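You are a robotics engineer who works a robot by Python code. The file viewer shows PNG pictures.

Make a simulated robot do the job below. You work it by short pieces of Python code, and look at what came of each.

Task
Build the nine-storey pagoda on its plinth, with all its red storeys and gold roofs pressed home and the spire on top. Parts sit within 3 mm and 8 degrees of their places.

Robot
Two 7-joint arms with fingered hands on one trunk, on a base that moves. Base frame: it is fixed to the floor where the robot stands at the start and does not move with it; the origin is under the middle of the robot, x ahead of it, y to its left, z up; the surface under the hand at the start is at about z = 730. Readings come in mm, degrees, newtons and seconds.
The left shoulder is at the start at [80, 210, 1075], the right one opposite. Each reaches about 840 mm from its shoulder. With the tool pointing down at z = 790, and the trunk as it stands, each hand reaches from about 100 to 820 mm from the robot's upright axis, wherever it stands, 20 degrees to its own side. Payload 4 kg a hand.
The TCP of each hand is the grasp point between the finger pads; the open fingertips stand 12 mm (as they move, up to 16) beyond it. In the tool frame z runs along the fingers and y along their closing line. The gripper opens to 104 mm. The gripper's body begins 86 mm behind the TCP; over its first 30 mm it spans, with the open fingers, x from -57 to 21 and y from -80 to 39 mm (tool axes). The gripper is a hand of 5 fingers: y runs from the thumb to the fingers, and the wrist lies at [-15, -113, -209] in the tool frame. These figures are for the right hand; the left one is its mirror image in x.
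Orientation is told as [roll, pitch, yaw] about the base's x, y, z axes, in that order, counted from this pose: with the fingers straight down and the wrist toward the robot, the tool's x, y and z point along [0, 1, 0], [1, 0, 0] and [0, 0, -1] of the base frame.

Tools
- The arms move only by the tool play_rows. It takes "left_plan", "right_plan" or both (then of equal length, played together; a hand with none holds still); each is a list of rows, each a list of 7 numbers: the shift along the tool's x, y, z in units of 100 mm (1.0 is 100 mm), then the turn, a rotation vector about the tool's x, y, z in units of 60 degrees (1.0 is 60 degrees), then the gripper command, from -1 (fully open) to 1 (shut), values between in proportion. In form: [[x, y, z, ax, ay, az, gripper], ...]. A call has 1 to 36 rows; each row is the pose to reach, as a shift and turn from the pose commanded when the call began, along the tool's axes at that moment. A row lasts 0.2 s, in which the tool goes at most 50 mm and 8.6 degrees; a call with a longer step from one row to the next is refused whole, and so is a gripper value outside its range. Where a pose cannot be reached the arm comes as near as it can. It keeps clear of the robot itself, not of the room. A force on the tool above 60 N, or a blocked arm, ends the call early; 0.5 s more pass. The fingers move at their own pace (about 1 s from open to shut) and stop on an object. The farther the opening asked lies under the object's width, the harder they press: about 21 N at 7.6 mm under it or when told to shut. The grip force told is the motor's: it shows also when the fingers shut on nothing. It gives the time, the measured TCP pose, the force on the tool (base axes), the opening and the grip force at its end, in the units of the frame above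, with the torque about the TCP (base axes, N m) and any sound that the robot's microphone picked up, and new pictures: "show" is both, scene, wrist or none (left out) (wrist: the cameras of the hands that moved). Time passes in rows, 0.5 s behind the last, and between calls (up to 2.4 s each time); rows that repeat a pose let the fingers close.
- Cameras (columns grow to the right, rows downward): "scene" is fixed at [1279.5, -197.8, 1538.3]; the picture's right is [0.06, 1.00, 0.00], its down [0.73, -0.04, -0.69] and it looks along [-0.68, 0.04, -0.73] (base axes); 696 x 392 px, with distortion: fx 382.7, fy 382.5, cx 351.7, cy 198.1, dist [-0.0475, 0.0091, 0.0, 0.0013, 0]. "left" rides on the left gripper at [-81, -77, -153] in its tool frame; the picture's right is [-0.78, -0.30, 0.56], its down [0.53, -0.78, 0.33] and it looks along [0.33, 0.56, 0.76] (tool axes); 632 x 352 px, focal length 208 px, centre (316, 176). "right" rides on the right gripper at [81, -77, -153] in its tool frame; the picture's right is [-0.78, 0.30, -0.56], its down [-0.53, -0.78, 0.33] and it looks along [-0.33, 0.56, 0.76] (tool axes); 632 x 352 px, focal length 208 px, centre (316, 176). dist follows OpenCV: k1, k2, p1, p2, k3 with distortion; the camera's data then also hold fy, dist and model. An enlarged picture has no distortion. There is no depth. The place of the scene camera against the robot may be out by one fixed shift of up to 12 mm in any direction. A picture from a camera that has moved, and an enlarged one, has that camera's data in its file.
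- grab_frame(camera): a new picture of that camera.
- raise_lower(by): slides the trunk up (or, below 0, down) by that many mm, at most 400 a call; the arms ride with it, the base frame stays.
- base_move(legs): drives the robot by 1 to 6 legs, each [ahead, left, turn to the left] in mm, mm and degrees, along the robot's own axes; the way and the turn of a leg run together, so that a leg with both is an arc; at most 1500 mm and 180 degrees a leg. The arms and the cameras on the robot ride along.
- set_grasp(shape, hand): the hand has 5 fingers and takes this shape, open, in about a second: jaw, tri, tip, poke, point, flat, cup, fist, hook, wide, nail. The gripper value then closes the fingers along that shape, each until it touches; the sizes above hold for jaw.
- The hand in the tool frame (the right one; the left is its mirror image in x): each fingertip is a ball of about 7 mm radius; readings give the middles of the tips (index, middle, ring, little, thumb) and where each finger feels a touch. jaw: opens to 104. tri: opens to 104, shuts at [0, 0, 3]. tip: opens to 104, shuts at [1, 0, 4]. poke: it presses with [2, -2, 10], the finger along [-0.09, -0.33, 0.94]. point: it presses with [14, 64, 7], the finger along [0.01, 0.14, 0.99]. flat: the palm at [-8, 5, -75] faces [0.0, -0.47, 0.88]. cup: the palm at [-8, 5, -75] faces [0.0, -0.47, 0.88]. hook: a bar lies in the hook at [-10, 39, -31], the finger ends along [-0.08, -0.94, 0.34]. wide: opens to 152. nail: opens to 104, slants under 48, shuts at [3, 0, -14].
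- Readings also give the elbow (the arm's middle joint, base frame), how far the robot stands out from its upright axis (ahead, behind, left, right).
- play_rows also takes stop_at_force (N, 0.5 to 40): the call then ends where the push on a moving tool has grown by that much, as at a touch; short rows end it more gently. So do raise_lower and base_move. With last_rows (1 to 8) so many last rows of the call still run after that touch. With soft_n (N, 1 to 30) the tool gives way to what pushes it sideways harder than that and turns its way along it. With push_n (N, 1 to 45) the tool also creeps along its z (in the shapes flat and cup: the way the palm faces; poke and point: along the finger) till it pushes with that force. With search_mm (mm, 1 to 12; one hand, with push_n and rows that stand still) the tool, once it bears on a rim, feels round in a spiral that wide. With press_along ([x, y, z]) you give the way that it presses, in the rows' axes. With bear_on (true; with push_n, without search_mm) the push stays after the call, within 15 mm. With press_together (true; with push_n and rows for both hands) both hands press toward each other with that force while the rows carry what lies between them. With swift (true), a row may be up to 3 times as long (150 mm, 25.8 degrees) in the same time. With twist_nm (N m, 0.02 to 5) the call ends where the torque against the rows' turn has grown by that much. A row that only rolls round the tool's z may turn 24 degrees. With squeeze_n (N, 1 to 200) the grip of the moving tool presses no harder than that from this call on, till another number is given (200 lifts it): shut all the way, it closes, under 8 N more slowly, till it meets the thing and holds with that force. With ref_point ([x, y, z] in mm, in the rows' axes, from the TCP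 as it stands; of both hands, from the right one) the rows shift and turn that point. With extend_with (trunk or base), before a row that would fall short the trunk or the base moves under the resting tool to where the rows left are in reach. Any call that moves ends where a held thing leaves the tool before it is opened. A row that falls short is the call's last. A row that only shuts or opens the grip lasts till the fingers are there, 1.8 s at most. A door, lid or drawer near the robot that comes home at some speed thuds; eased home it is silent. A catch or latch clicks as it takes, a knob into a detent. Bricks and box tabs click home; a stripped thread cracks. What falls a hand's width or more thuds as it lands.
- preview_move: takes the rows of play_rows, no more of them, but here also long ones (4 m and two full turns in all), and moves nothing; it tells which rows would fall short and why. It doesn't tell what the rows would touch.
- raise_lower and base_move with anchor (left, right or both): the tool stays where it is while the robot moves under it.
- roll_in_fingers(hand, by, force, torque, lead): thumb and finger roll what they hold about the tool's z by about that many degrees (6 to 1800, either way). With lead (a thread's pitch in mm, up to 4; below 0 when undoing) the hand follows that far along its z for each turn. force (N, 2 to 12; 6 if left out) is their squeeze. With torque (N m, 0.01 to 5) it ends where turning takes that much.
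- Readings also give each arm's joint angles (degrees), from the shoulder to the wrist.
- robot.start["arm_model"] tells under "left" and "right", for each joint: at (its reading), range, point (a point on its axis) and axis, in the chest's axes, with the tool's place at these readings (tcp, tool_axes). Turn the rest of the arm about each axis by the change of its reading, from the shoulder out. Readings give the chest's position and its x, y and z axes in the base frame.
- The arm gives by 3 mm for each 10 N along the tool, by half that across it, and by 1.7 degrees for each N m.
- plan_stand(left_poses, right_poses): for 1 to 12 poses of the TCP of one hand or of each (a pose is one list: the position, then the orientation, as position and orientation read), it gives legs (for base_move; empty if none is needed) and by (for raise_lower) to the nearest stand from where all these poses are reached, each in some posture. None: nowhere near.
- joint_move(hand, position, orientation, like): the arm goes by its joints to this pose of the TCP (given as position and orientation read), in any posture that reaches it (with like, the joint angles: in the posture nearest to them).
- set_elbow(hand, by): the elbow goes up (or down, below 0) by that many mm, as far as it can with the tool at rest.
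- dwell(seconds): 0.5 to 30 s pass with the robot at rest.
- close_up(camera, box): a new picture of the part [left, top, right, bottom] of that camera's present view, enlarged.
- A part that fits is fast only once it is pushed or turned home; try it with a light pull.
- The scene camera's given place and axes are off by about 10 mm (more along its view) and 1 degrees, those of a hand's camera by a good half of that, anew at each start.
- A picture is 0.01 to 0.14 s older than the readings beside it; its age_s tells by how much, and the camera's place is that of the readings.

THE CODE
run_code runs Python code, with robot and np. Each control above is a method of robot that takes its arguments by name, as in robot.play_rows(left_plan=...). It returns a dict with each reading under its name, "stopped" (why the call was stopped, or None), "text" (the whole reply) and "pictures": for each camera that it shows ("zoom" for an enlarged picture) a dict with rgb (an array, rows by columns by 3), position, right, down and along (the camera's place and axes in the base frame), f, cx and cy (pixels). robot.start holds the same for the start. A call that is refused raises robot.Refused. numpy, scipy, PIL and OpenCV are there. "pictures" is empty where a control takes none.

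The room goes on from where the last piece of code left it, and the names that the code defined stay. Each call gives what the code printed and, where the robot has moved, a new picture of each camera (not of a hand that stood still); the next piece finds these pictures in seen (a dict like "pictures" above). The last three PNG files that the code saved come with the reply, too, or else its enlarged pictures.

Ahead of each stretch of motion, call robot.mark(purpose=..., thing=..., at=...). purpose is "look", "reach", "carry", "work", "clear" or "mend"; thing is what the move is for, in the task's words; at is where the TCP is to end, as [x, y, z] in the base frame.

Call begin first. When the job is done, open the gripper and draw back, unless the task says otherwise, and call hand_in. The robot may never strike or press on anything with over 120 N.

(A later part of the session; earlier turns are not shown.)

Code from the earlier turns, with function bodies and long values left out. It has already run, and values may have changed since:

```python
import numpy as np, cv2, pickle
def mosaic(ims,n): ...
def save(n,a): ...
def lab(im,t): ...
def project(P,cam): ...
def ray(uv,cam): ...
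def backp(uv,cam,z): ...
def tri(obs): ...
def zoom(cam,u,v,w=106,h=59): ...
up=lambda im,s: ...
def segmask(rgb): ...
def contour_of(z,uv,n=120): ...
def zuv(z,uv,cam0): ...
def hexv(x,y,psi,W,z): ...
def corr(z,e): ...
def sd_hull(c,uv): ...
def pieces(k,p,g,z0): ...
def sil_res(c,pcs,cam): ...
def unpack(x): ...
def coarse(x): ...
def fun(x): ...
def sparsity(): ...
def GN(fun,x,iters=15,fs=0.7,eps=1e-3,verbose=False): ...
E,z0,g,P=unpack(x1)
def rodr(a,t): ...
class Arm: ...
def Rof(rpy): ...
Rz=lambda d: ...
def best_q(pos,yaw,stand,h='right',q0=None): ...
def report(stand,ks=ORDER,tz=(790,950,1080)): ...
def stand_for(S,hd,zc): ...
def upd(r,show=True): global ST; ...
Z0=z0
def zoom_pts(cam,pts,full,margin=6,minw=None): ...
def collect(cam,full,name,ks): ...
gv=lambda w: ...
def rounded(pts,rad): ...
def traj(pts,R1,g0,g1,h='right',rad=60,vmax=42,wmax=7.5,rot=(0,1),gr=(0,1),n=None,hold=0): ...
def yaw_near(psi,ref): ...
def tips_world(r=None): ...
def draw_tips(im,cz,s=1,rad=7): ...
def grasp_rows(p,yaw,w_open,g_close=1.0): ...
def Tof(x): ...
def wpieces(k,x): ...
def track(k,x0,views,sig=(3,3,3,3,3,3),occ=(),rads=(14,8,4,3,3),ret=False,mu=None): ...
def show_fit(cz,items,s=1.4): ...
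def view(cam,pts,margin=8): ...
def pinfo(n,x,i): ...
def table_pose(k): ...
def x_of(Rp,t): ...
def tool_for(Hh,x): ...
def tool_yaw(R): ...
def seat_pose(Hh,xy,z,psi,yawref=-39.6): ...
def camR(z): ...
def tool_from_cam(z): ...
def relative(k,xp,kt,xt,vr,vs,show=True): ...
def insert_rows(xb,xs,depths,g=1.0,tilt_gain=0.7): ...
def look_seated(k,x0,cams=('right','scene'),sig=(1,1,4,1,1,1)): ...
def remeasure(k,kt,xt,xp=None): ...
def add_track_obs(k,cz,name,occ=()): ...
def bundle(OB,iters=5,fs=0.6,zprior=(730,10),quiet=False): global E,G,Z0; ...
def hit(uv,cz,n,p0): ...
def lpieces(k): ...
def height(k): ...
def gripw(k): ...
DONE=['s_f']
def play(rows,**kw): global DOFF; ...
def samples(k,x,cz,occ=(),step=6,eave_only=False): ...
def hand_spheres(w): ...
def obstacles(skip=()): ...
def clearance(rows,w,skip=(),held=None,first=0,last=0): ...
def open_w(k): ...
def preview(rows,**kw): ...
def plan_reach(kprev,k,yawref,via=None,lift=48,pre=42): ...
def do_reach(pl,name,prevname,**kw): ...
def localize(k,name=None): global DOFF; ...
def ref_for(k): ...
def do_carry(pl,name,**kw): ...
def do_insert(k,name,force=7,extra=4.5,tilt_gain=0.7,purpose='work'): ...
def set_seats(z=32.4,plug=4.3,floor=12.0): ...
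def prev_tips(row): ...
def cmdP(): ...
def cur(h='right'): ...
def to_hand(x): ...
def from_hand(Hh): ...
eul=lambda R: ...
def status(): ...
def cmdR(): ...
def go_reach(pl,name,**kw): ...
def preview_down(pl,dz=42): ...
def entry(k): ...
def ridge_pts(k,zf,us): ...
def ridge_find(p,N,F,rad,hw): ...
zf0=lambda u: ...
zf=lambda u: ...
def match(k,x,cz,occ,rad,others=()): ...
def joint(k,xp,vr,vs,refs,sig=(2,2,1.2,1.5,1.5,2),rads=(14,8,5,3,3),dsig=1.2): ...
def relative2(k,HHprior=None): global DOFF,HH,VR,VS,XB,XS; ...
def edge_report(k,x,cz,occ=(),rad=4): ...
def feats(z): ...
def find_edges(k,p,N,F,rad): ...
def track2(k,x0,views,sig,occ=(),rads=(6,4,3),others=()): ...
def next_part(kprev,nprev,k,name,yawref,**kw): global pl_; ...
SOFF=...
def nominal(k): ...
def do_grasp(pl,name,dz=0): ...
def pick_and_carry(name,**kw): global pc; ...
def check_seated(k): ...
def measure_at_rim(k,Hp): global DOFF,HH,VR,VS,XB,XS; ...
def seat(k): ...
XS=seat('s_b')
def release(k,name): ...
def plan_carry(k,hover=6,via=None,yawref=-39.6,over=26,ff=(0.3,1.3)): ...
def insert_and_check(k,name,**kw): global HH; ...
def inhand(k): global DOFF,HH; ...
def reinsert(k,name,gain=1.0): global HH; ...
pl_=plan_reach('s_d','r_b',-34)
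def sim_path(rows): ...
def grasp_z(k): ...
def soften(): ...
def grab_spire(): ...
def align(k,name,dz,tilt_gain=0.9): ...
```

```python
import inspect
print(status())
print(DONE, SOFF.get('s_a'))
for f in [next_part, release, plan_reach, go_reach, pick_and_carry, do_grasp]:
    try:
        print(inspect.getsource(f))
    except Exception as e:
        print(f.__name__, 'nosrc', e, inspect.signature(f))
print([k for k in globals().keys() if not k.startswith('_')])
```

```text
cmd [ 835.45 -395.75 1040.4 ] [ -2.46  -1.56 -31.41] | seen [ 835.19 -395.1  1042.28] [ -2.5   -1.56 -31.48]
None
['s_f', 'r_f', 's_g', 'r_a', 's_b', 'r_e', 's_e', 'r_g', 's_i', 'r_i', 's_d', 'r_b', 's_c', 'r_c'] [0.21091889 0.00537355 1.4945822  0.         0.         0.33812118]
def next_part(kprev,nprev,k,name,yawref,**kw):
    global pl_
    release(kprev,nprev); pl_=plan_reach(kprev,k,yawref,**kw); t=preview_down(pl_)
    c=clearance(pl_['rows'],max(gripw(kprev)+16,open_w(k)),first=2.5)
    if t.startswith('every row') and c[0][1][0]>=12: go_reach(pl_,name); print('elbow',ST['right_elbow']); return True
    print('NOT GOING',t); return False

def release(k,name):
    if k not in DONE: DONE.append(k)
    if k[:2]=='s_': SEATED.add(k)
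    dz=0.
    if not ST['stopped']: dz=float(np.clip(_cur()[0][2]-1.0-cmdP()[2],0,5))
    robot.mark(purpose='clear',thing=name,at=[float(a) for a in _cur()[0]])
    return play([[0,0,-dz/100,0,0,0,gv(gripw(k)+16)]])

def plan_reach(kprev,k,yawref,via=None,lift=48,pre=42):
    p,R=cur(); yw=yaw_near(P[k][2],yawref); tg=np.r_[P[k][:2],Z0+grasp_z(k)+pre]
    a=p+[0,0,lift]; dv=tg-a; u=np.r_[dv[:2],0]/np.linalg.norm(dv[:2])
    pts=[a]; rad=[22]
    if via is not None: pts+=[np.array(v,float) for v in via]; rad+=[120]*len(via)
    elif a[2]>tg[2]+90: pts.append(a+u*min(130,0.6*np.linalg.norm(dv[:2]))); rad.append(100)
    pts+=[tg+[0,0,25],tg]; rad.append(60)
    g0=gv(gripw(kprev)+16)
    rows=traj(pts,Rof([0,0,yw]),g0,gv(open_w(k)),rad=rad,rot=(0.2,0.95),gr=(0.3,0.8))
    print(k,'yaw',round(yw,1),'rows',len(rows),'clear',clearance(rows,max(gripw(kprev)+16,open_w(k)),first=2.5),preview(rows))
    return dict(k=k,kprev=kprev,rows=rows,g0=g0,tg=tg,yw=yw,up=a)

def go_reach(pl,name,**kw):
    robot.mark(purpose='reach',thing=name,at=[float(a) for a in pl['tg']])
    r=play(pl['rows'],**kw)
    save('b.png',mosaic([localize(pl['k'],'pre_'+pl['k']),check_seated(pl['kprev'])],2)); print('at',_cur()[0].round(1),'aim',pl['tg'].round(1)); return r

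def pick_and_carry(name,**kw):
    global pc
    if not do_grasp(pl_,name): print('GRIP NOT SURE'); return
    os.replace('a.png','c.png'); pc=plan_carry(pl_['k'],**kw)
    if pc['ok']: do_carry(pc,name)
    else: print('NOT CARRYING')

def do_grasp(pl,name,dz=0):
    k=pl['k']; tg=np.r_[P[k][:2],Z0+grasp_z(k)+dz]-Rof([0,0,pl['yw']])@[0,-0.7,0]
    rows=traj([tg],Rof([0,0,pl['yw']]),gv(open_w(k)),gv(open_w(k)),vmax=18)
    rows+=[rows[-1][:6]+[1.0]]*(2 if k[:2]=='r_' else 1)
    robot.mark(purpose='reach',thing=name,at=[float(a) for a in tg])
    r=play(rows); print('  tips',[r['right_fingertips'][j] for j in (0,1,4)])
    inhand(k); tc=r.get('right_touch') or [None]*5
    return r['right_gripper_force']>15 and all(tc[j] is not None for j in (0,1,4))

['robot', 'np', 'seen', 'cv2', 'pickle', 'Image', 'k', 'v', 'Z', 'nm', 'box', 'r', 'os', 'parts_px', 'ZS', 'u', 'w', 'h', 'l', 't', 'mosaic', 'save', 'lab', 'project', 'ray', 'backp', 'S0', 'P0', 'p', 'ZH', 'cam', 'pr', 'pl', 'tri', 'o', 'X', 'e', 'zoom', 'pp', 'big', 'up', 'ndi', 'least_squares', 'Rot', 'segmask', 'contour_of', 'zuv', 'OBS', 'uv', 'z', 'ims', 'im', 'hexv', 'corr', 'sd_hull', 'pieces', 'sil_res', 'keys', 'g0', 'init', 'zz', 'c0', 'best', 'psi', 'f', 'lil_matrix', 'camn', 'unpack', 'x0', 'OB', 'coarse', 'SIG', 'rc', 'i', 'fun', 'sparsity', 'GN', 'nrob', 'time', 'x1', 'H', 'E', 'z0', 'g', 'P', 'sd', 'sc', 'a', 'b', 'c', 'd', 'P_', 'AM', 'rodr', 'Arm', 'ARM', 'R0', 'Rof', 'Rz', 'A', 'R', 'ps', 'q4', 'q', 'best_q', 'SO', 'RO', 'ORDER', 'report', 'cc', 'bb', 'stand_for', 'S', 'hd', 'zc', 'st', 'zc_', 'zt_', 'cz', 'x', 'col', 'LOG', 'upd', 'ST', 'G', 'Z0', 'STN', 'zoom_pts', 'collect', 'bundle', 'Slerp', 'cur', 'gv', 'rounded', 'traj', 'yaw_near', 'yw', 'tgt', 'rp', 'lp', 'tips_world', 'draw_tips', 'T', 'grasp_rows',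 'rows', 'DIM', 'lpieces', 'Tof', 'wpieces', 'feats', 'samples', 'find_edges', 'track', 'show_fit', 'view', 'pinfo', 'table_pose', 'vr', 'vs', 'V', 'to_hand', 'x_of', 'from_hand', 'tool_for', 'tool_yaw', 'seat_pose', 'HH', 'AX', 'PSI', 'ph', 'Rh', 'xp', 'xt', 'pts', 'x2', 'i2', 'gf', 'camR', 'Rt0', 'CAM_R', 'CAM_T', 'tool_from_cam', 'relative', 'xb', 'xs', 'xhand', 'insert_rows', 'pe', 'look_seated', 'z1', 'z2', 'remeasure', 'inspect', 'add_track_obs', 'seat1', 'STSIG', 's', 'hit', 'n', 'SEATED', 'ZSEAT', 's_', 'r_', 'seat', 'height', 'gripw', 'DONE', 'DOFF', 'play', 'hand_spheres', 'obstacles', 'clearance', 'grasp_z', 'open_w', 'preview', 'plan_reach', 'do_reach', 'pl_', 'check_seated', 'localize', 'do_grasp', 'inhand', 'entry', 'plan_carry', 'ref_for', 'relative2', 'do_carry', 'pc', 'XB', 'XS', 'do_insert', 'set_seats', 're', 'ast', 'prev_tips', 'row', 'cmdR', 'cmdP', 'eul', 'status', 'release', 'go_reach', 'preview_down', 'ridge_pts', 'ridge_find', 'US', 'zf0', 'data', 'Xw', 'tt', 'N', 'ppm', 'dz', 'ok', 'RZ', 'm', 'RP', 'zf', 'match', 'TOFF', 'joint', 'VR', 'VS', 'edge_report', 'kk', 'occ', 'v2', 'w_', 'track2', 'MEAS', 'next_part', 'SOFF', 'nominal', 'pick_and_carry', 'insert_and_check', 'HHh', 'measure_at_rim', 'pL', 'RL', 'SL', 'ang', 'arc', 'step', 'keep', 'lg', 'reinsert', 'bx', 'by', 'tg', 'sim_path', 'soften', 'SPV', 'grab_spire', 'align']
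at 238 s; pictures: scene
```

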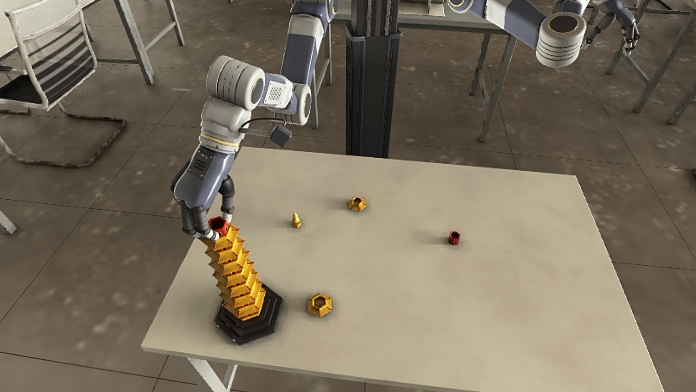

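```python
ok=next_part('s_a','red storey 8','r_h','gold roof 8',-29,via=[(822,-245,1092)],lift=46)
print(ok)
```

```text
> 1 rows; stop:  | t 239.1 pos [835.9, -396.1, 1039.8] [-2.6, -1.6, -31.4] F [0.4, 0.8, 0.9] w 45.8 gf 0.1 q [22.7, 65.9, -2.7, 57.5, -12.0, -87.3, 16.3] 
  {'left_mean force': [0.1, -0.02, 0.03], 'right_mean force': [-0.13, 0.2, 0.87]}
r_h yaw -28.8 rows 14 clear [('s_a', (27, 2.5, 0)), ('r_h', (33, 14.0, 0)), ('r_c', (43, 2.5, 0))] every row is in reach
> 14 rows; stop:  | t 242.4 pos [818.1, -237.2, 794.4] [-0.2, 0.1, -28.7] F [-0.8, -0.7, -0.1] w 46.9 gf 0.1 q [8.1, 40.8, -6.6, 52.8, -18.8, -63.8, 40.5] 
  {}
on table r_h [ 1.11  0.13  0.39  0.    0.   -0.06] n [111] inl 0.92 med 0.08 sd [0.06 0.15 0.31 0.1  0.1  0.25]
seated s_a [ 0.01 -0.01  1.8  -0.01 -0.12  0.37] n [37] inl 0.92 med 0.26 sd [0.16 0.13 0.18 0.28 0.29 0.54]
at [ 818.9 -236.7  794.5] aim [ 821.5 -236.8  795.3]
elbow [414.3, -233.0, 966.2]
True
at 242 s; pictures: scene, right, b.png
```

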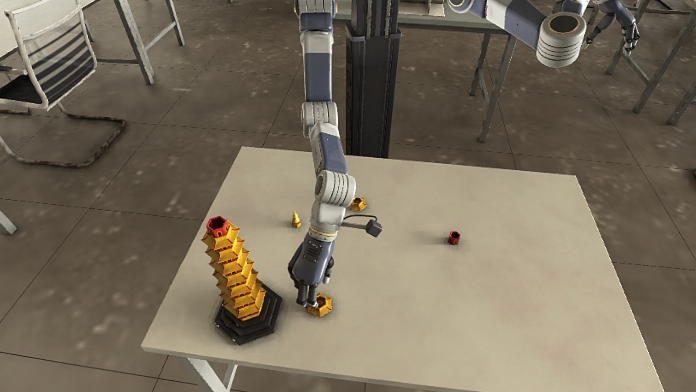

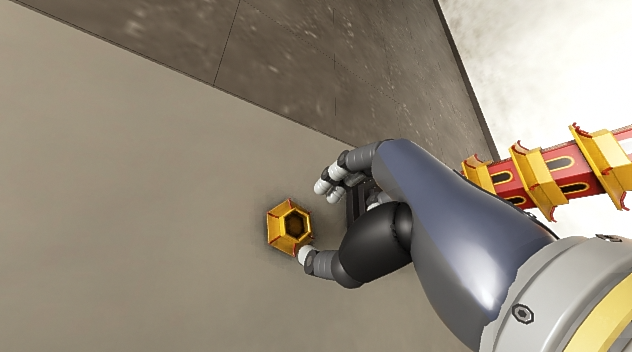

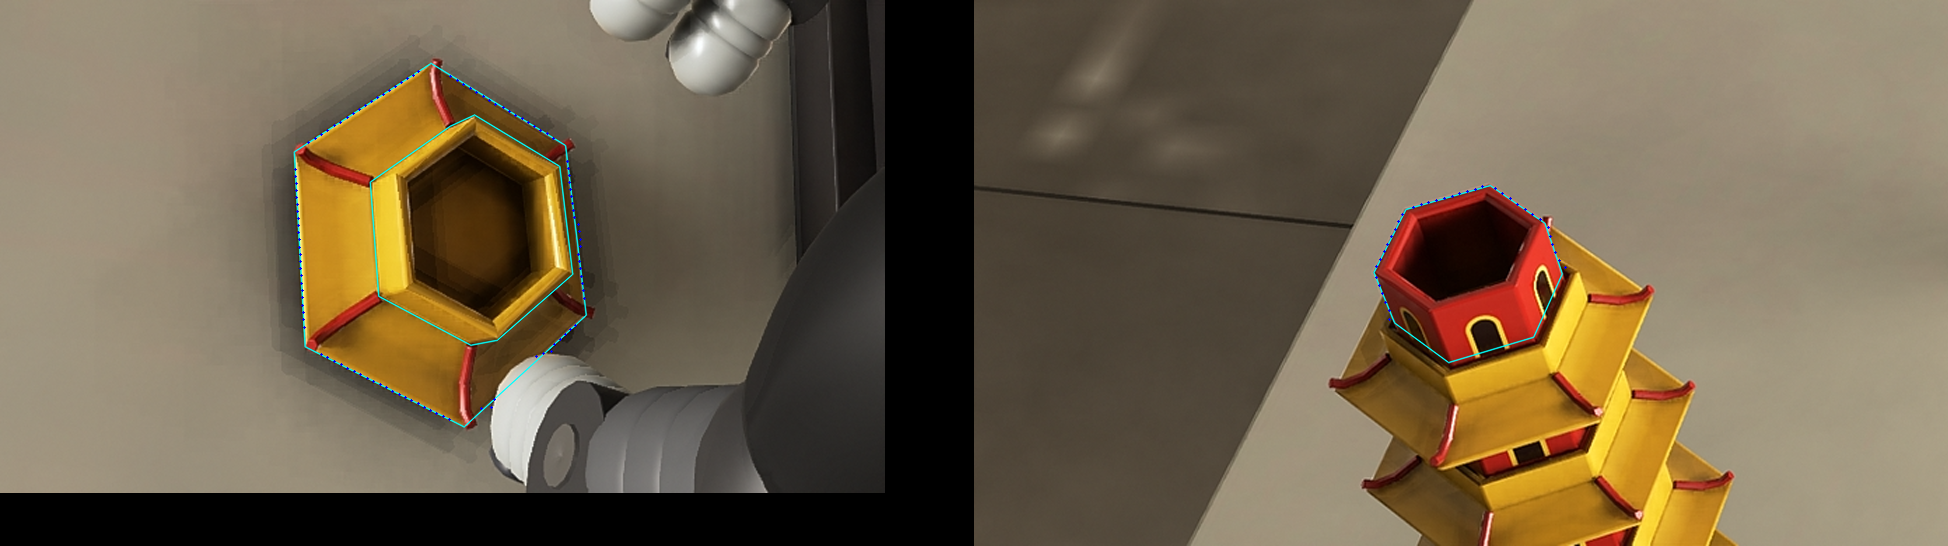

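```python
def do_grasp(pl,name,dz=0,sq=13):
    k=pl['k']; tg=np.r_[P[k][:2],Z0+grasp_z(k)+dz]-Rof([0,0,pl['yw']])@[0,-0.7,0]
    rows=traj([tg],Rof([0,0,pl['yw']]),gv(open_w(k)),gv(open_w(k)),vmax=18)
    rows+=[rows[-1][:6]+[1.0]]*(2 if k[:2]=='r_' else 1)
    robot.mark(purpose='reach',thing=name,at=[float(a) for a in tg])
    r=play(rows,squeeze_n=sq); print('  tips',[r['right_fingertips'][j] for j in (0,1,4)],'touch',r.get('right_touch'))
    inhand(k); tc=r.get('right_touch') or [None]*5
    return r['right_gripper_force']>0.7*sq and all(tc[j] is not None for j in (0,1,4))
ok=do_grasp(pl_,'gold roof 8'); print(ok)
pc=plan_carry('r_h',ff=(-0.8,-0.5),over=36)
p0,Rs=cur()
print(np.array([p0+Rs@np.array(a[:3])*100 for a in pc['rows']]).round(0))
```

```text
> 6 rows; stop:  | t 245.1 pos [823.3, -236.6, 753.4] [-0.2, 0.1, -28.7] F [-0.5, -0.5, -0.1] w 28.3 gf 12.5 q [7.8, 41.2, -6.9, 44.5, -20.3, -56.5, 44.0] 
  {'left_mean force': [-0.21, 0.14, -0.03], 'right_mean force': [-0.24, 0.09, 0.21], 'right_touch': [[8.4, 15.8, 4.1], [-8.2, 15.2, 3.6], None, None, [0.8, -16.8, 2.6]]}
  tips [[9.9, 20.3, 4.4], [-9.1, 20.2, 3.9], [1.3, -21.7, 2.9]] touch [[8.4, 15.8, 4.1], [-8.2, 15.2, 3.6], None, None, [0.8, -16.8, 2.6]]
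hand  [ 1.13  0.62  0.74  0.04 -0.02 -0.93] n [66] inl 1.0 med 0.07 sd [0.13 0.27 0.57 0.29 0.29 0.22]
scene [ 0.61 -0.28 -0.01  0.01  0.06 -0.69] n [40] inl 1.0 med 0.15 sd [0.25 0.15 0.3  0.3  0.29 0.5 ]
in hand [-0.57 -0.52 23.33] d [0.52 0.91 0.75]
True
r_h rows 16 clear [('plinth', (28, 0.0, 8)), ('s_a', (41, 13.5, 19)), ('r_f', (47, 1.0, 8))] every row is in reach
[[ 823. -237.  764.]
 [ 823. -237.  785.]
 [ 823. -237.  818.]
 [ 823. -237.  858.]
 [ 823. -237.  897.]
 [ 823. -237.  936.]
 [ 823. -237.  975.]
 [ 823. -237. 1014.]
 [ 823. -237. 1054.]
 [ 823. -246. 1091.]
 [ 826. -280. 1107.]
 [ 828. -319. 1111.]
 [ 831. -359. 1111.]
 [ 833. -390. 1105.]
 [ 833. -396. 1085.]
 [ 833. -396. 1075.]]
at 245 s; pictures: scene, right, a.png
```

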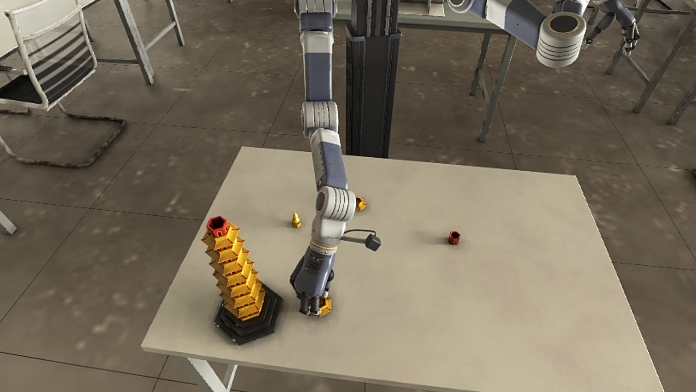

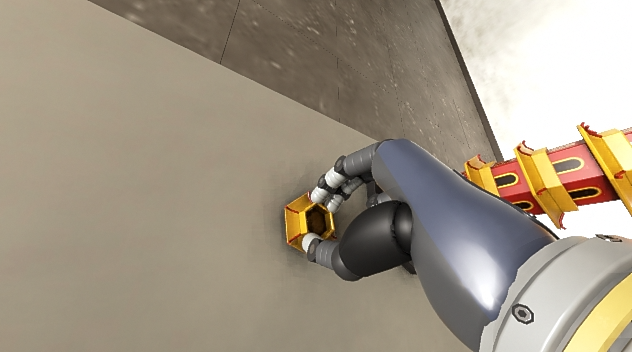

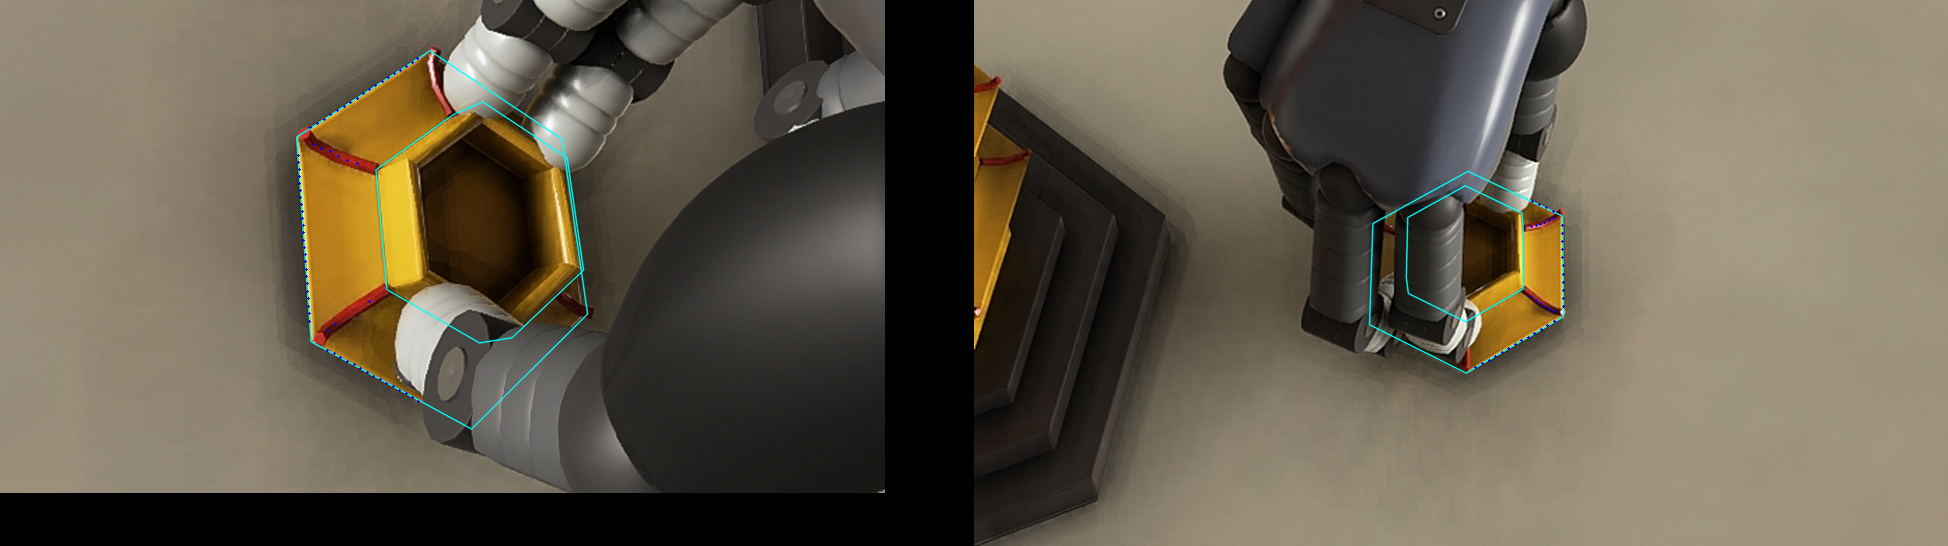

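```python
if pc['ok']: do_carry(pc,'gold roof 8'); relative2('r_h')
```

```text
> 16 rows; stop:  | t 248.7 pos [832.8, -396.2, 1072.5] [-0.2, 0.0, -38.2] F [-0.4, -0.3, -0.4] w 26.8 gf 13.1 q [21.4, 70.9, -0.6, 55.2, -15.4, -92.1, 21.7] 
  {'right_touch': [[8.2, 14.4, 4.5], [-8.2, 15.7, 4.1], None, None, [1.7, -17.3, 2.7]]}
   [('r_h', 'h', 58, 0.86, 0.21), ('r_b', 'h', 55, 0.95, 0.23), ('r_c', 'h', 56, 0.82, 0.51), ('r_h', 's', 64, 0.67, 0.38), ('r_b', 's', 48, 0.9, 0.41), ('r_c', 's', 75, 0.88, 0.53)]
REL [-1.53  0.91  8.69] sd [0.1  0.13 0.19] tilt [-0.1   0.47] yaw 0.07 | in-hand change [-0.35  0.46 -0.12 -0.09  0.41  0.15] d [-0.41 -0.12  0.63  0.04  0.14]
   [('r_h', 'h', 58, 0.9, 0.2), ('r_b', 'h', 57, 0.98, 0.2), ('r_c', 'h', 59, 0.81, 0.46), ('r_h', 's', 64, 0.67, 0.37), ('r_b', 's', 48, 0.88, 0.45), ('r_c', 's', 73, 0.9, 0.59)]
REL [-1.54  0.89  8.71] sd [0.1  0.13 0.19] tilt [-0.09  0.53] yaw 0.09 | in-hand change [ 0.01 -0.06 -0.07  0.02  0.06  0.02] d [-0.39 -0.16  0.55  0.03  0.14]
at 249 s; pictures: scene, right, a.png
```

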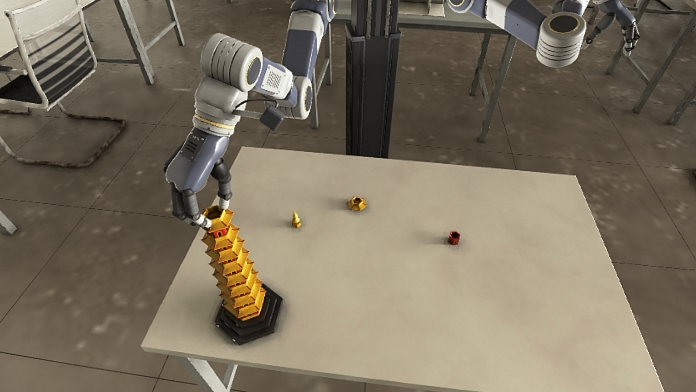

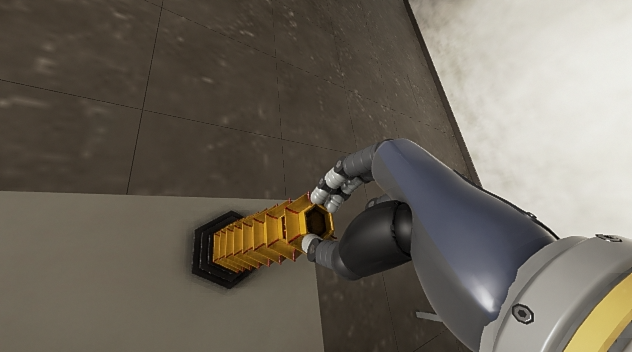

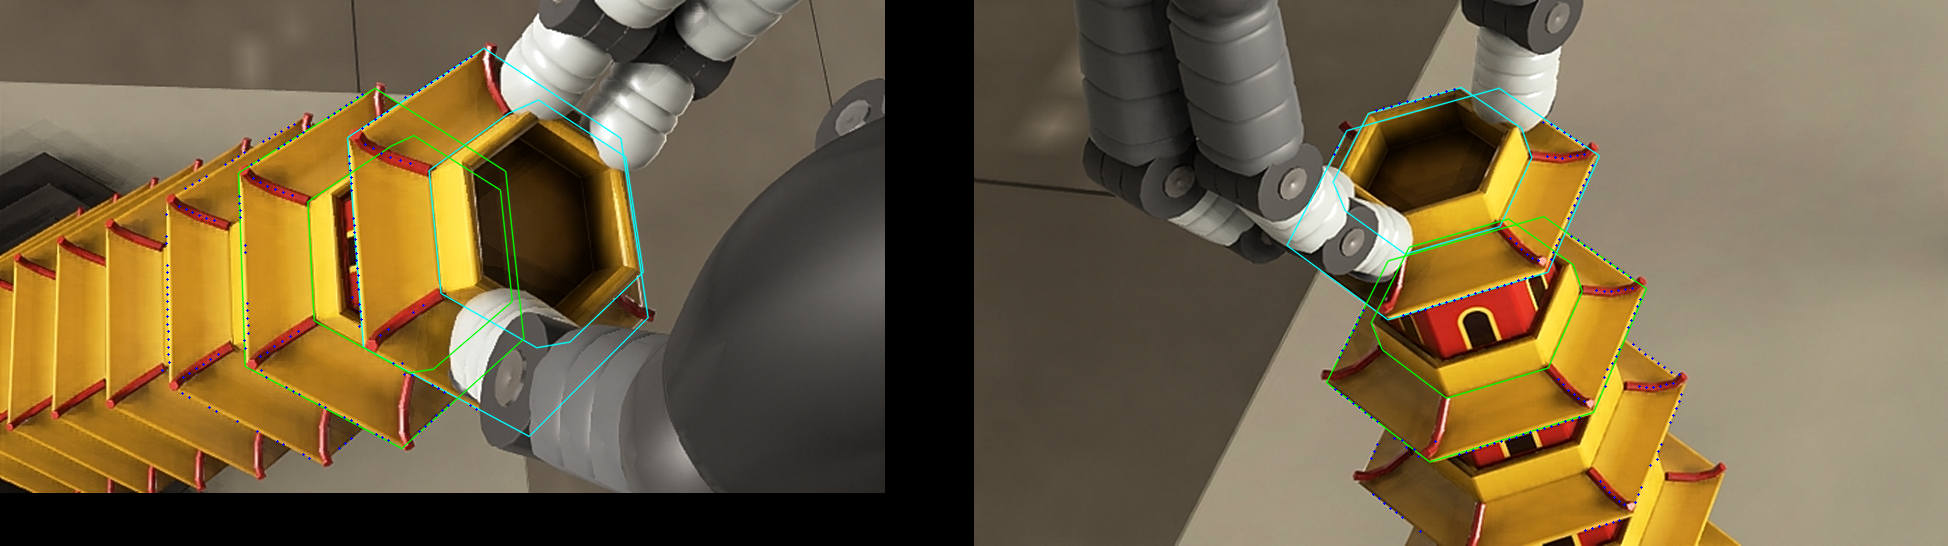

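```python
soften(); ok=insert_and_check('r_h','gold roof 8'); print(ok)
```

```text
> 10 rows; stop: stopped in row 10 (right hand): the force on the tool changed by as much as was asked; the | t 251.4 pos [834.9, -398.2, 1065.2] [0.1, -0.7, -38.2] F [-0.2, 0.5, 2.3] w 26.9 gf 13.0 q [21.6, 69.6, -0.5, 55.6, -15.3, -90.5, 21.9] 
  {'right_touch': [[7.7, 15.3, 3.7], [-8.0, 13.8, 2.4], None, None, [0.9, -16.6, 3.2]], 'heard': 'snap'}
gap was 8.7 went down about 8.8 HEARD snap
   [('r_h', 'h', 55, 0.62, 0.46), ('r_b', 'h', 57, 0.74, 0.36), ('r_c', 'h', 62, 0.47, 1.07), ('r_h', 's', 67, 0.66, 0.66), ('r_b', 's', 59, 0.51, 0.96), ('r_c', 's', 66, 0.33, 1.98)]
REL [-0.1  -0.91  0.31] sd [0.11 0.16 0.19] tilt [-0.77  0.35] yaw 0.25 | in-hand change [-0.23 -0.16  0.43 -0.45  0.63  0.16] d [ 0.36 -1.25 -0.32  0.54 -0.18]
HOME; offset from nominal [-0.09 -0.92  2.1   0.    0.    0.62]
True
at 251 s; pictures: scene, right, a.png
```

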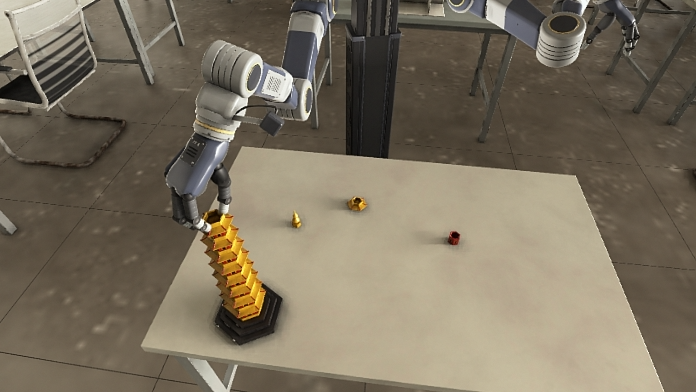

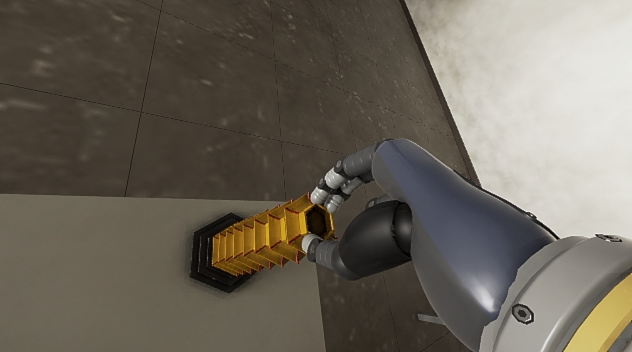

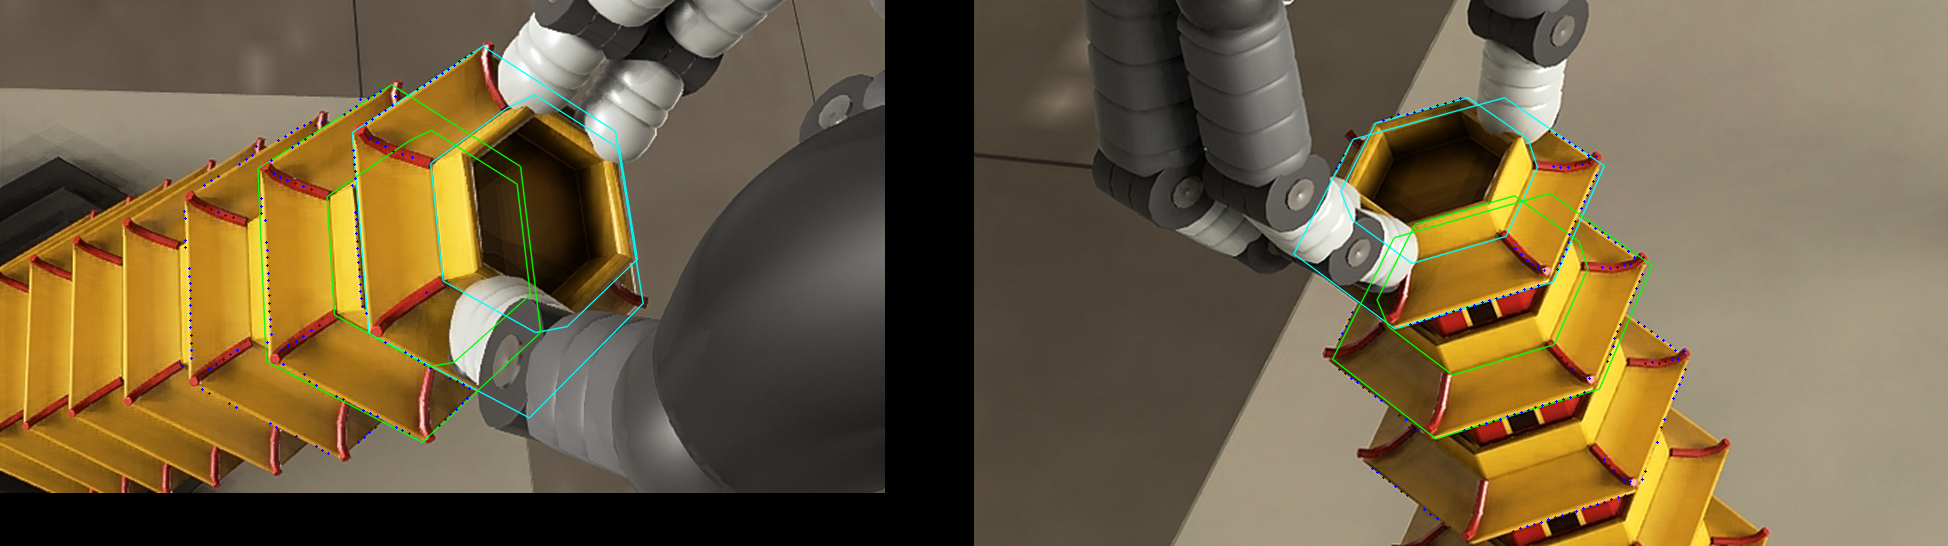

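```python
ok=next_part('r_h','gold roof 8','s_h','red storey 9',6,lift=44)
print(ok, SOFF['r_h'])
```

```text
> 1 rows; stop:  | t 252.9 pos [834.3, -398.0, 1062.8] [-0.1, -0.5, -38.2] F [-0.1, -0.1, 0.6] w 48.2 gf 0.1 q [21.6, 69.5, -0.6, 55.4, -15.4, -90.4, 22.0] 
  {'left_mean force': [-0.03, -0.06, -0.11], 'right_mean force': [-0.08, 0.19, 1.01]}
s_h yaw 5.8 rows 20 clear [('r_h', (30, 2.5, 0)), ('s_h', (31, 20.0, 0)), ('s_a', (45, 2.5, 0))] every row is in reach
> 20 rows; stop:  | t 257.9 pos [642.4, 117.5, 794.7] [0.1, 0.1, 5.4] F [0.1, 0.5, 0.8] w 47.0 gf 0.0 q [-25.5, 34.4, -21.7, 64.7, -16.5, -73.0, 52.1] 
  {}
on table s_h [ 0.67 -1.44  1.11  0.01 -0.    0.07] n [78] inl 1.0 med 0.04 sd [0.17 0.14 0.36 0.1  0.1  0.43]
seated r_h [-0.21 -0.19  2.1  -0.04  0.07  0.68] n [95] inl 0.71 med 0.4 sd [0.15 0.09 0.17 0.22 0.26 0.26]
at [643.6 118.2 795.3] aim [643.7 116.3 795. ]
elbow [362.4, -153.7, 946.9]
True [-0.21499571 -0.19086281  2.10405517 -0.03812934  0.07325634  0.68300094]
at 258 s; pictures: scene, right, b.png
```

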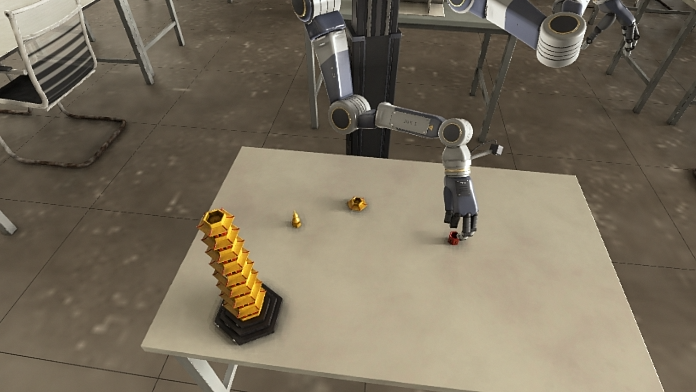

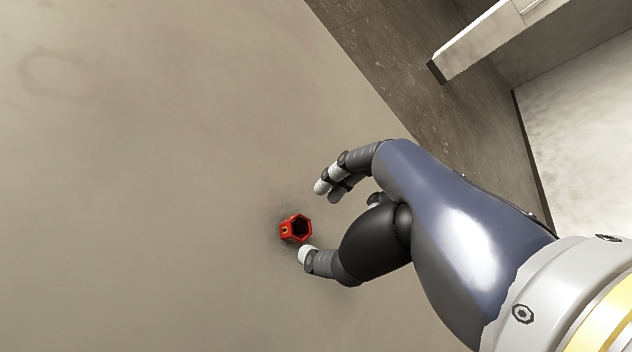

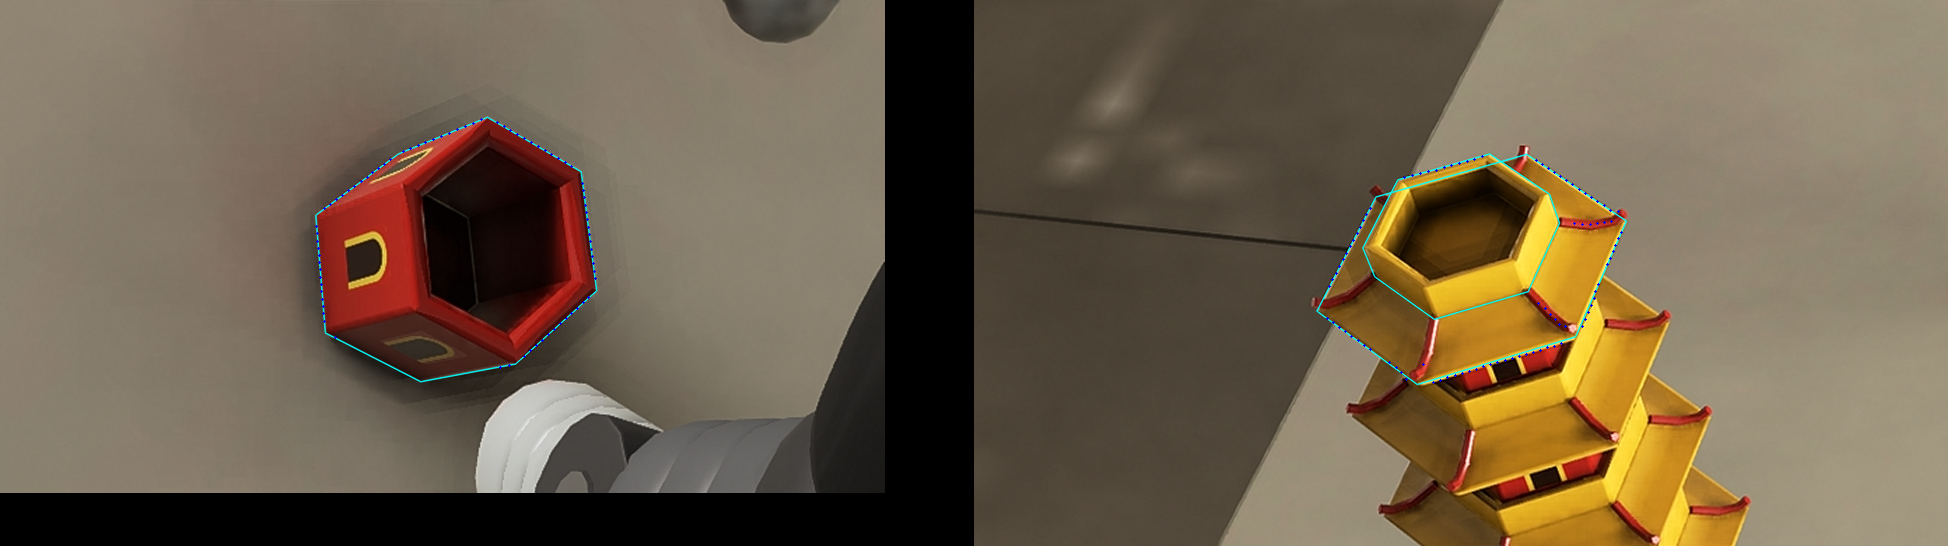

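```python
def do_grasp(pl,name,dz=0,sq=13,off=(0,-0.7)):
    k=pl['k']; tg=np.r_[P[k][:2],Z0+grasp_z(k)+dz]-Rof([0,0,pl['yw']])@[off[0],off[1],0]
    rows=traj([tg],Rof([0,0,pl['yw']]),gv(open_w(k)),gv(open_w(k)),vmax=18)
    rows+=[rows[-1][:6]+[1.0]]*(2 if k[:2]=='r_' else 1)
    robot.mark(purpose='reach',thing=name,at=[float(a) for a in tg])
    r=play(rows,squeeze_n=sq); print('  tips',[r['right_fingertips'][j] for j in (0,1,4)],'touch',r.get('right_touch'))
    inhand(k); tc=r.get('right_touch') or [None]*5
    return r['right_gripper_force']>0.7*sq and all(tc[j] is not None for j in (0,1,4))
ok=do_grasp(pl_,'red storey 9',sq=11,off=(0.2,-0.7)); print(ok)
pc=plan_carry('s_h',ff=(-0.5,-0.8),over=36)
p0,Rs=cur()
print(np.array([p0+Rs@np.array(a[:3])*100 for a in pc['rows']]).round(0))
```

```text
> 5 rows; stop:  | t 260.4 pos [642.1, 115.1, 754.7] [0.1, 0.1, 5.4] F [-0.2, -0.3, 0.5] w 20.6 gf 10.9 q [-25.7, 32.8, -21.9, 58.9, -17.9, -66.2, 55.1] 
  {'right_touch': [[8.0, 12.6, 4.3], [-5.6, 12.3, 4.3], None, None, [0.3, -13.6, 2.9]]}
  tips [[9.5, 16.8, 3.3], [-7.8, 16.7, 3.9], [-0.3, -20.3, 3.4]] touch [[8.0, 12.6, 4.3], [-5.6, 12.3, 4.3], None, None, [0.3, -13.6, 2.9]]
hand  [-1.5  -0.99  1.08 -0.16  0.22  2.55] n [89] inl 0.94 med 0.32 sd [0.18 0.14 0.31 0.26 0.26 0.47]
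scene [-0.25 -0.29  0.   -0.   -0.    0.  ] n [5] inl 0.6 med 0.15 sd [0.75 0.46 0.3  0.3  0.3  1.96]
in hand [ 0.66 -1.14 22.91] d [-1.5  -0.99  1.08]
True
s_h rows 21 clear [('r_h', (41, 18.5, 21)), ('s_a', (57, 18.5, 20)), ('r_c', (75, 18.5, 21))] every row is in reach
[[ 645.  116.  763.]
 [ 645.  116.  785.]
 [ 648.  108.  818.]
 [ 656.   86.  849.]
 [ 667.   55.  872.]
 [ 678.   24.  895.]
 [ 690.   -7.  917.]
 [ 701.  -38.  940.]
 [ 712.  -69.  962.]
 [ 724.  -99.  985.]
 [ 735. -130. 1007.]
 [ 746. -161. 1030.]
 [ 758. -192. 1052.]
 [ 769. -223. 1075.]
 [ 781. -255. 1096.]
 [ 793. -289. 1113.]
 [ 806. -324. 1124.]
 [ 820. -362. 1127.]
 [ 831. -392. 1121.]
 [ 833. -398. 1101.]
 [ 833. -398. 1091.]]
at 260 s; pictures: scene, right, a.png
```

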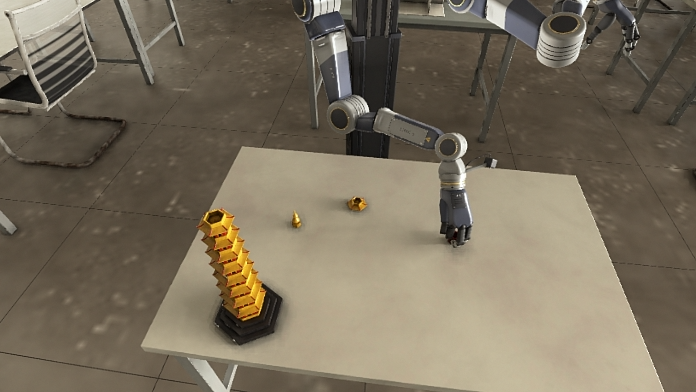

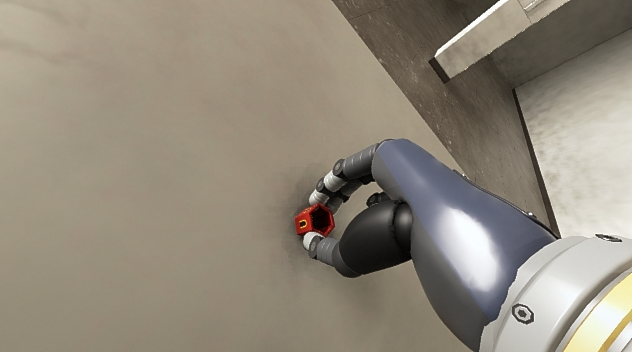

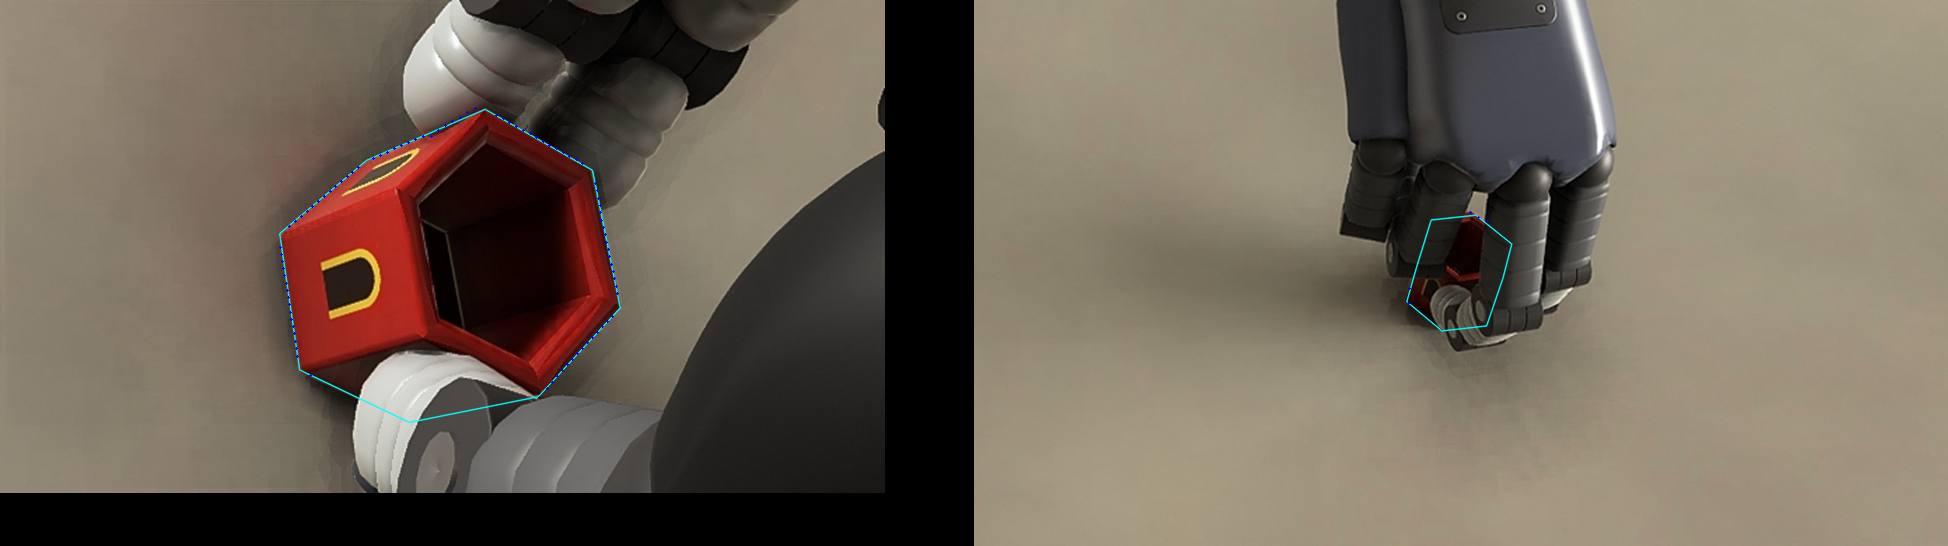

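```python
if pc['ok']: do_carry(pc,'red storey 9'); relative2('s_h'); relative2('s_h')
```

```text
> 21 rows; stop:  | t 265.8 pos [833.3, -398.5, 1089.6] [-0.1, -0.3, -41.8] F [0.5, 0.2, -0.1] w 18.4 gf 7.4 q [20.7, 73.5, -0.1, 53.4, -18.1, -93.4, 24.4] 
  {'right_touch': [[7.8, 10.8, 4.3], [-4.5, 11.9, 4.8], None, None, [1.0, -13.6, 3.1]]}
   [('s_h', 'h', 72, 0.89, 0.24), ('r_c', 'h', 62, 0.89, 0.33), ('r_h', 'h', 69, 0.84, 0.26), ('s_h', 's', 54, 0.74, 0.4), ('r_c', 's', 62, 0.87, 0.73), ('r_h', 's', 75, 0.67, 0.32)]
REL [ 0.16 -0.25 13.06] sd [0.1  0.14 0.16] tilt [-0.4   0.15] yaw 4.79 | in-hand change [ 0.75  0.52 -0.67 -0.25  0.07  4.89] d [ 1.29 -0.65 -0.75 -0.01  0.02]
   [('s_h', 'h', 72, 0.82, 0.11), ('r_c', 'h', 62, 0.87, 0.33), ('r_h', 'h', 69, 0.88, 0.25), ('s_h', 's', 54, 0.74, 0.35), ('r_c', 's', 67, 0.75, 0.51), ('r_h', 's', 76, 0.66, 0.37)]
REL [ 0.16 -0.27 13.08] sd [0.09 0.13 0.16] tilt [-0.45  0.09] yaw 5.32 | in-hand change [ 0.01 -0.05 -0.06 -0.05 -0.06  0.53] d [ 1.3  -0.68 -0.83 -0.03  0.07]
   [('s_h', 'h', 72, 0.82, 0.11), ('r_c', 'h', 63, 0.86, 0.32), ('r_h', 'h', 69, 0.87, 0.25), ('s_h', 's', 54, 0.74, 0.34), ('r_c', 's', 66, 0.76, 0.49), ('r_h', 's', 76, 0.66, 0.37)]
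REL [ 0.17 -0.27 13.08] sd [0.09 0.13 0.16] tilt [-0.47  0.08] yaw 5.37 | in-hand change [ 0.   -0.01 -0.01 -0.01 -0.01  0.05] d [ 1.29 -0.68 -0.84 -0.03  0.07]
at 266 s; pictures: scene, right, a.png
```

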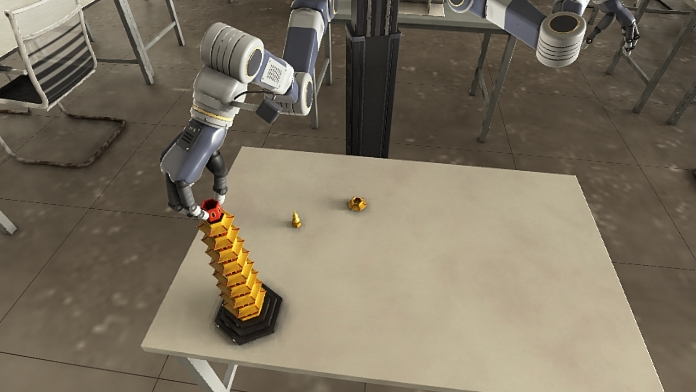

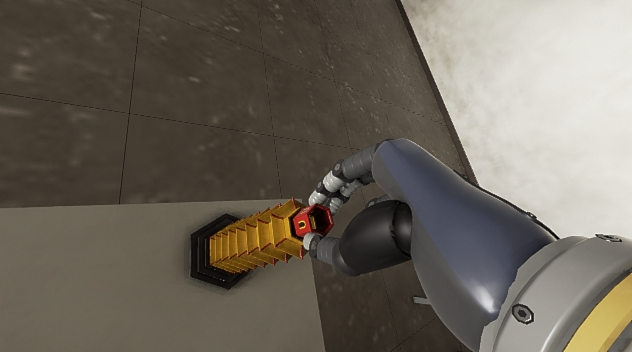

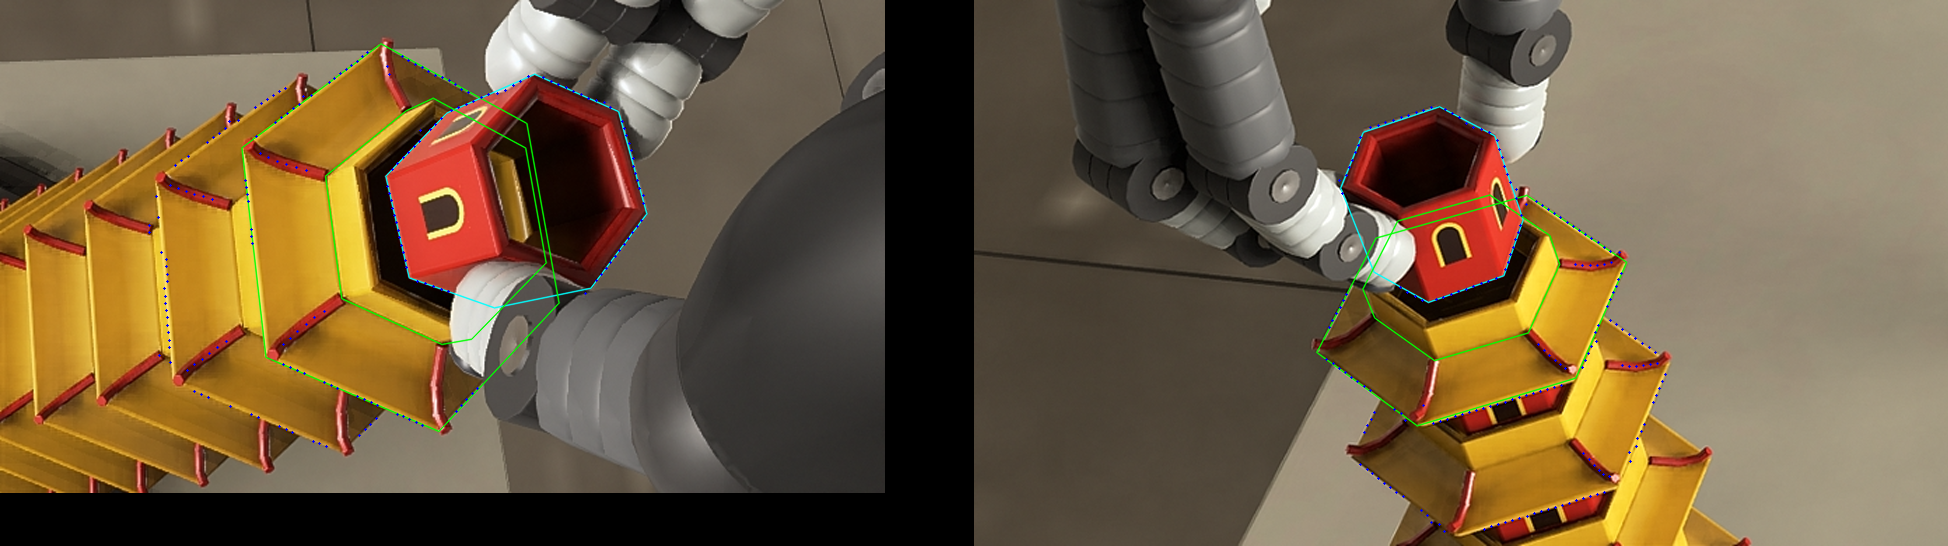

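```python
align('s_h','red storey 9',2.5)
```

```text
> 3 rows; stop:  | t 266.9 pos [831.1, -398.5, 1087.3] [0.4, -0.1, -47.1] F [0.3, -0.2, -0.7] w 18.1 gf 7.9 q [20.0, 73.9, -0.4, 52.0, -20.7, -94.3, 29.9] 
  {'right_touch': [[8.4, 10.9, 3.9], [-3.9, 12.5, 4.0], None, None, [1.3, -14.4, 2.7]]}
   [('s_h', 'h', 72, 0.78, 0.15), ('r_c', 'h', 65, 0.88, 0.28), ('r_h', 'h', 63, 0.84, 0.52), ('s_h', 's', 54, 0.78, 0.61), ('r_c', 's', 66, 0.73, 0.29), ('r_h', 's', 74, 0.69, 0.58)]
REL [ 0.29  0.41 10.75] sd [0.09 0.15 0.18] tilt [-0.59  0.47] yaw -1.26 | in-hand change [ 0.11  0.16  0.26 -0.52  0.58 -1.29] d [ 0.78 -2.04  0.6  -0.13  0.  ]
   [('s_h', 'h', 72, 0.78, 0.18), ('r_c', 'h', 65, 0.88, 0.28), ('r_h', 'h', 62, 0.84, 0.52), ('s_h', 's', 55, 0.75, 0.63), ('r_c', 's', 67, 0.75, 0.33), ('r_h', 's', 73, 0.68, 0.55)]
REL [ 0.28  0.42 10.77] sd [0.09 0.15 0.18] tilt [-0.63  0.57] yaw -1.42 | in-hand change [-0.01  0.04  0.08 -0.03  0.1  -0.16] d [ 0.78 -2.02  0.66 -0.12  0.01]
at 267 s; pictures: scene, right, a.png
```

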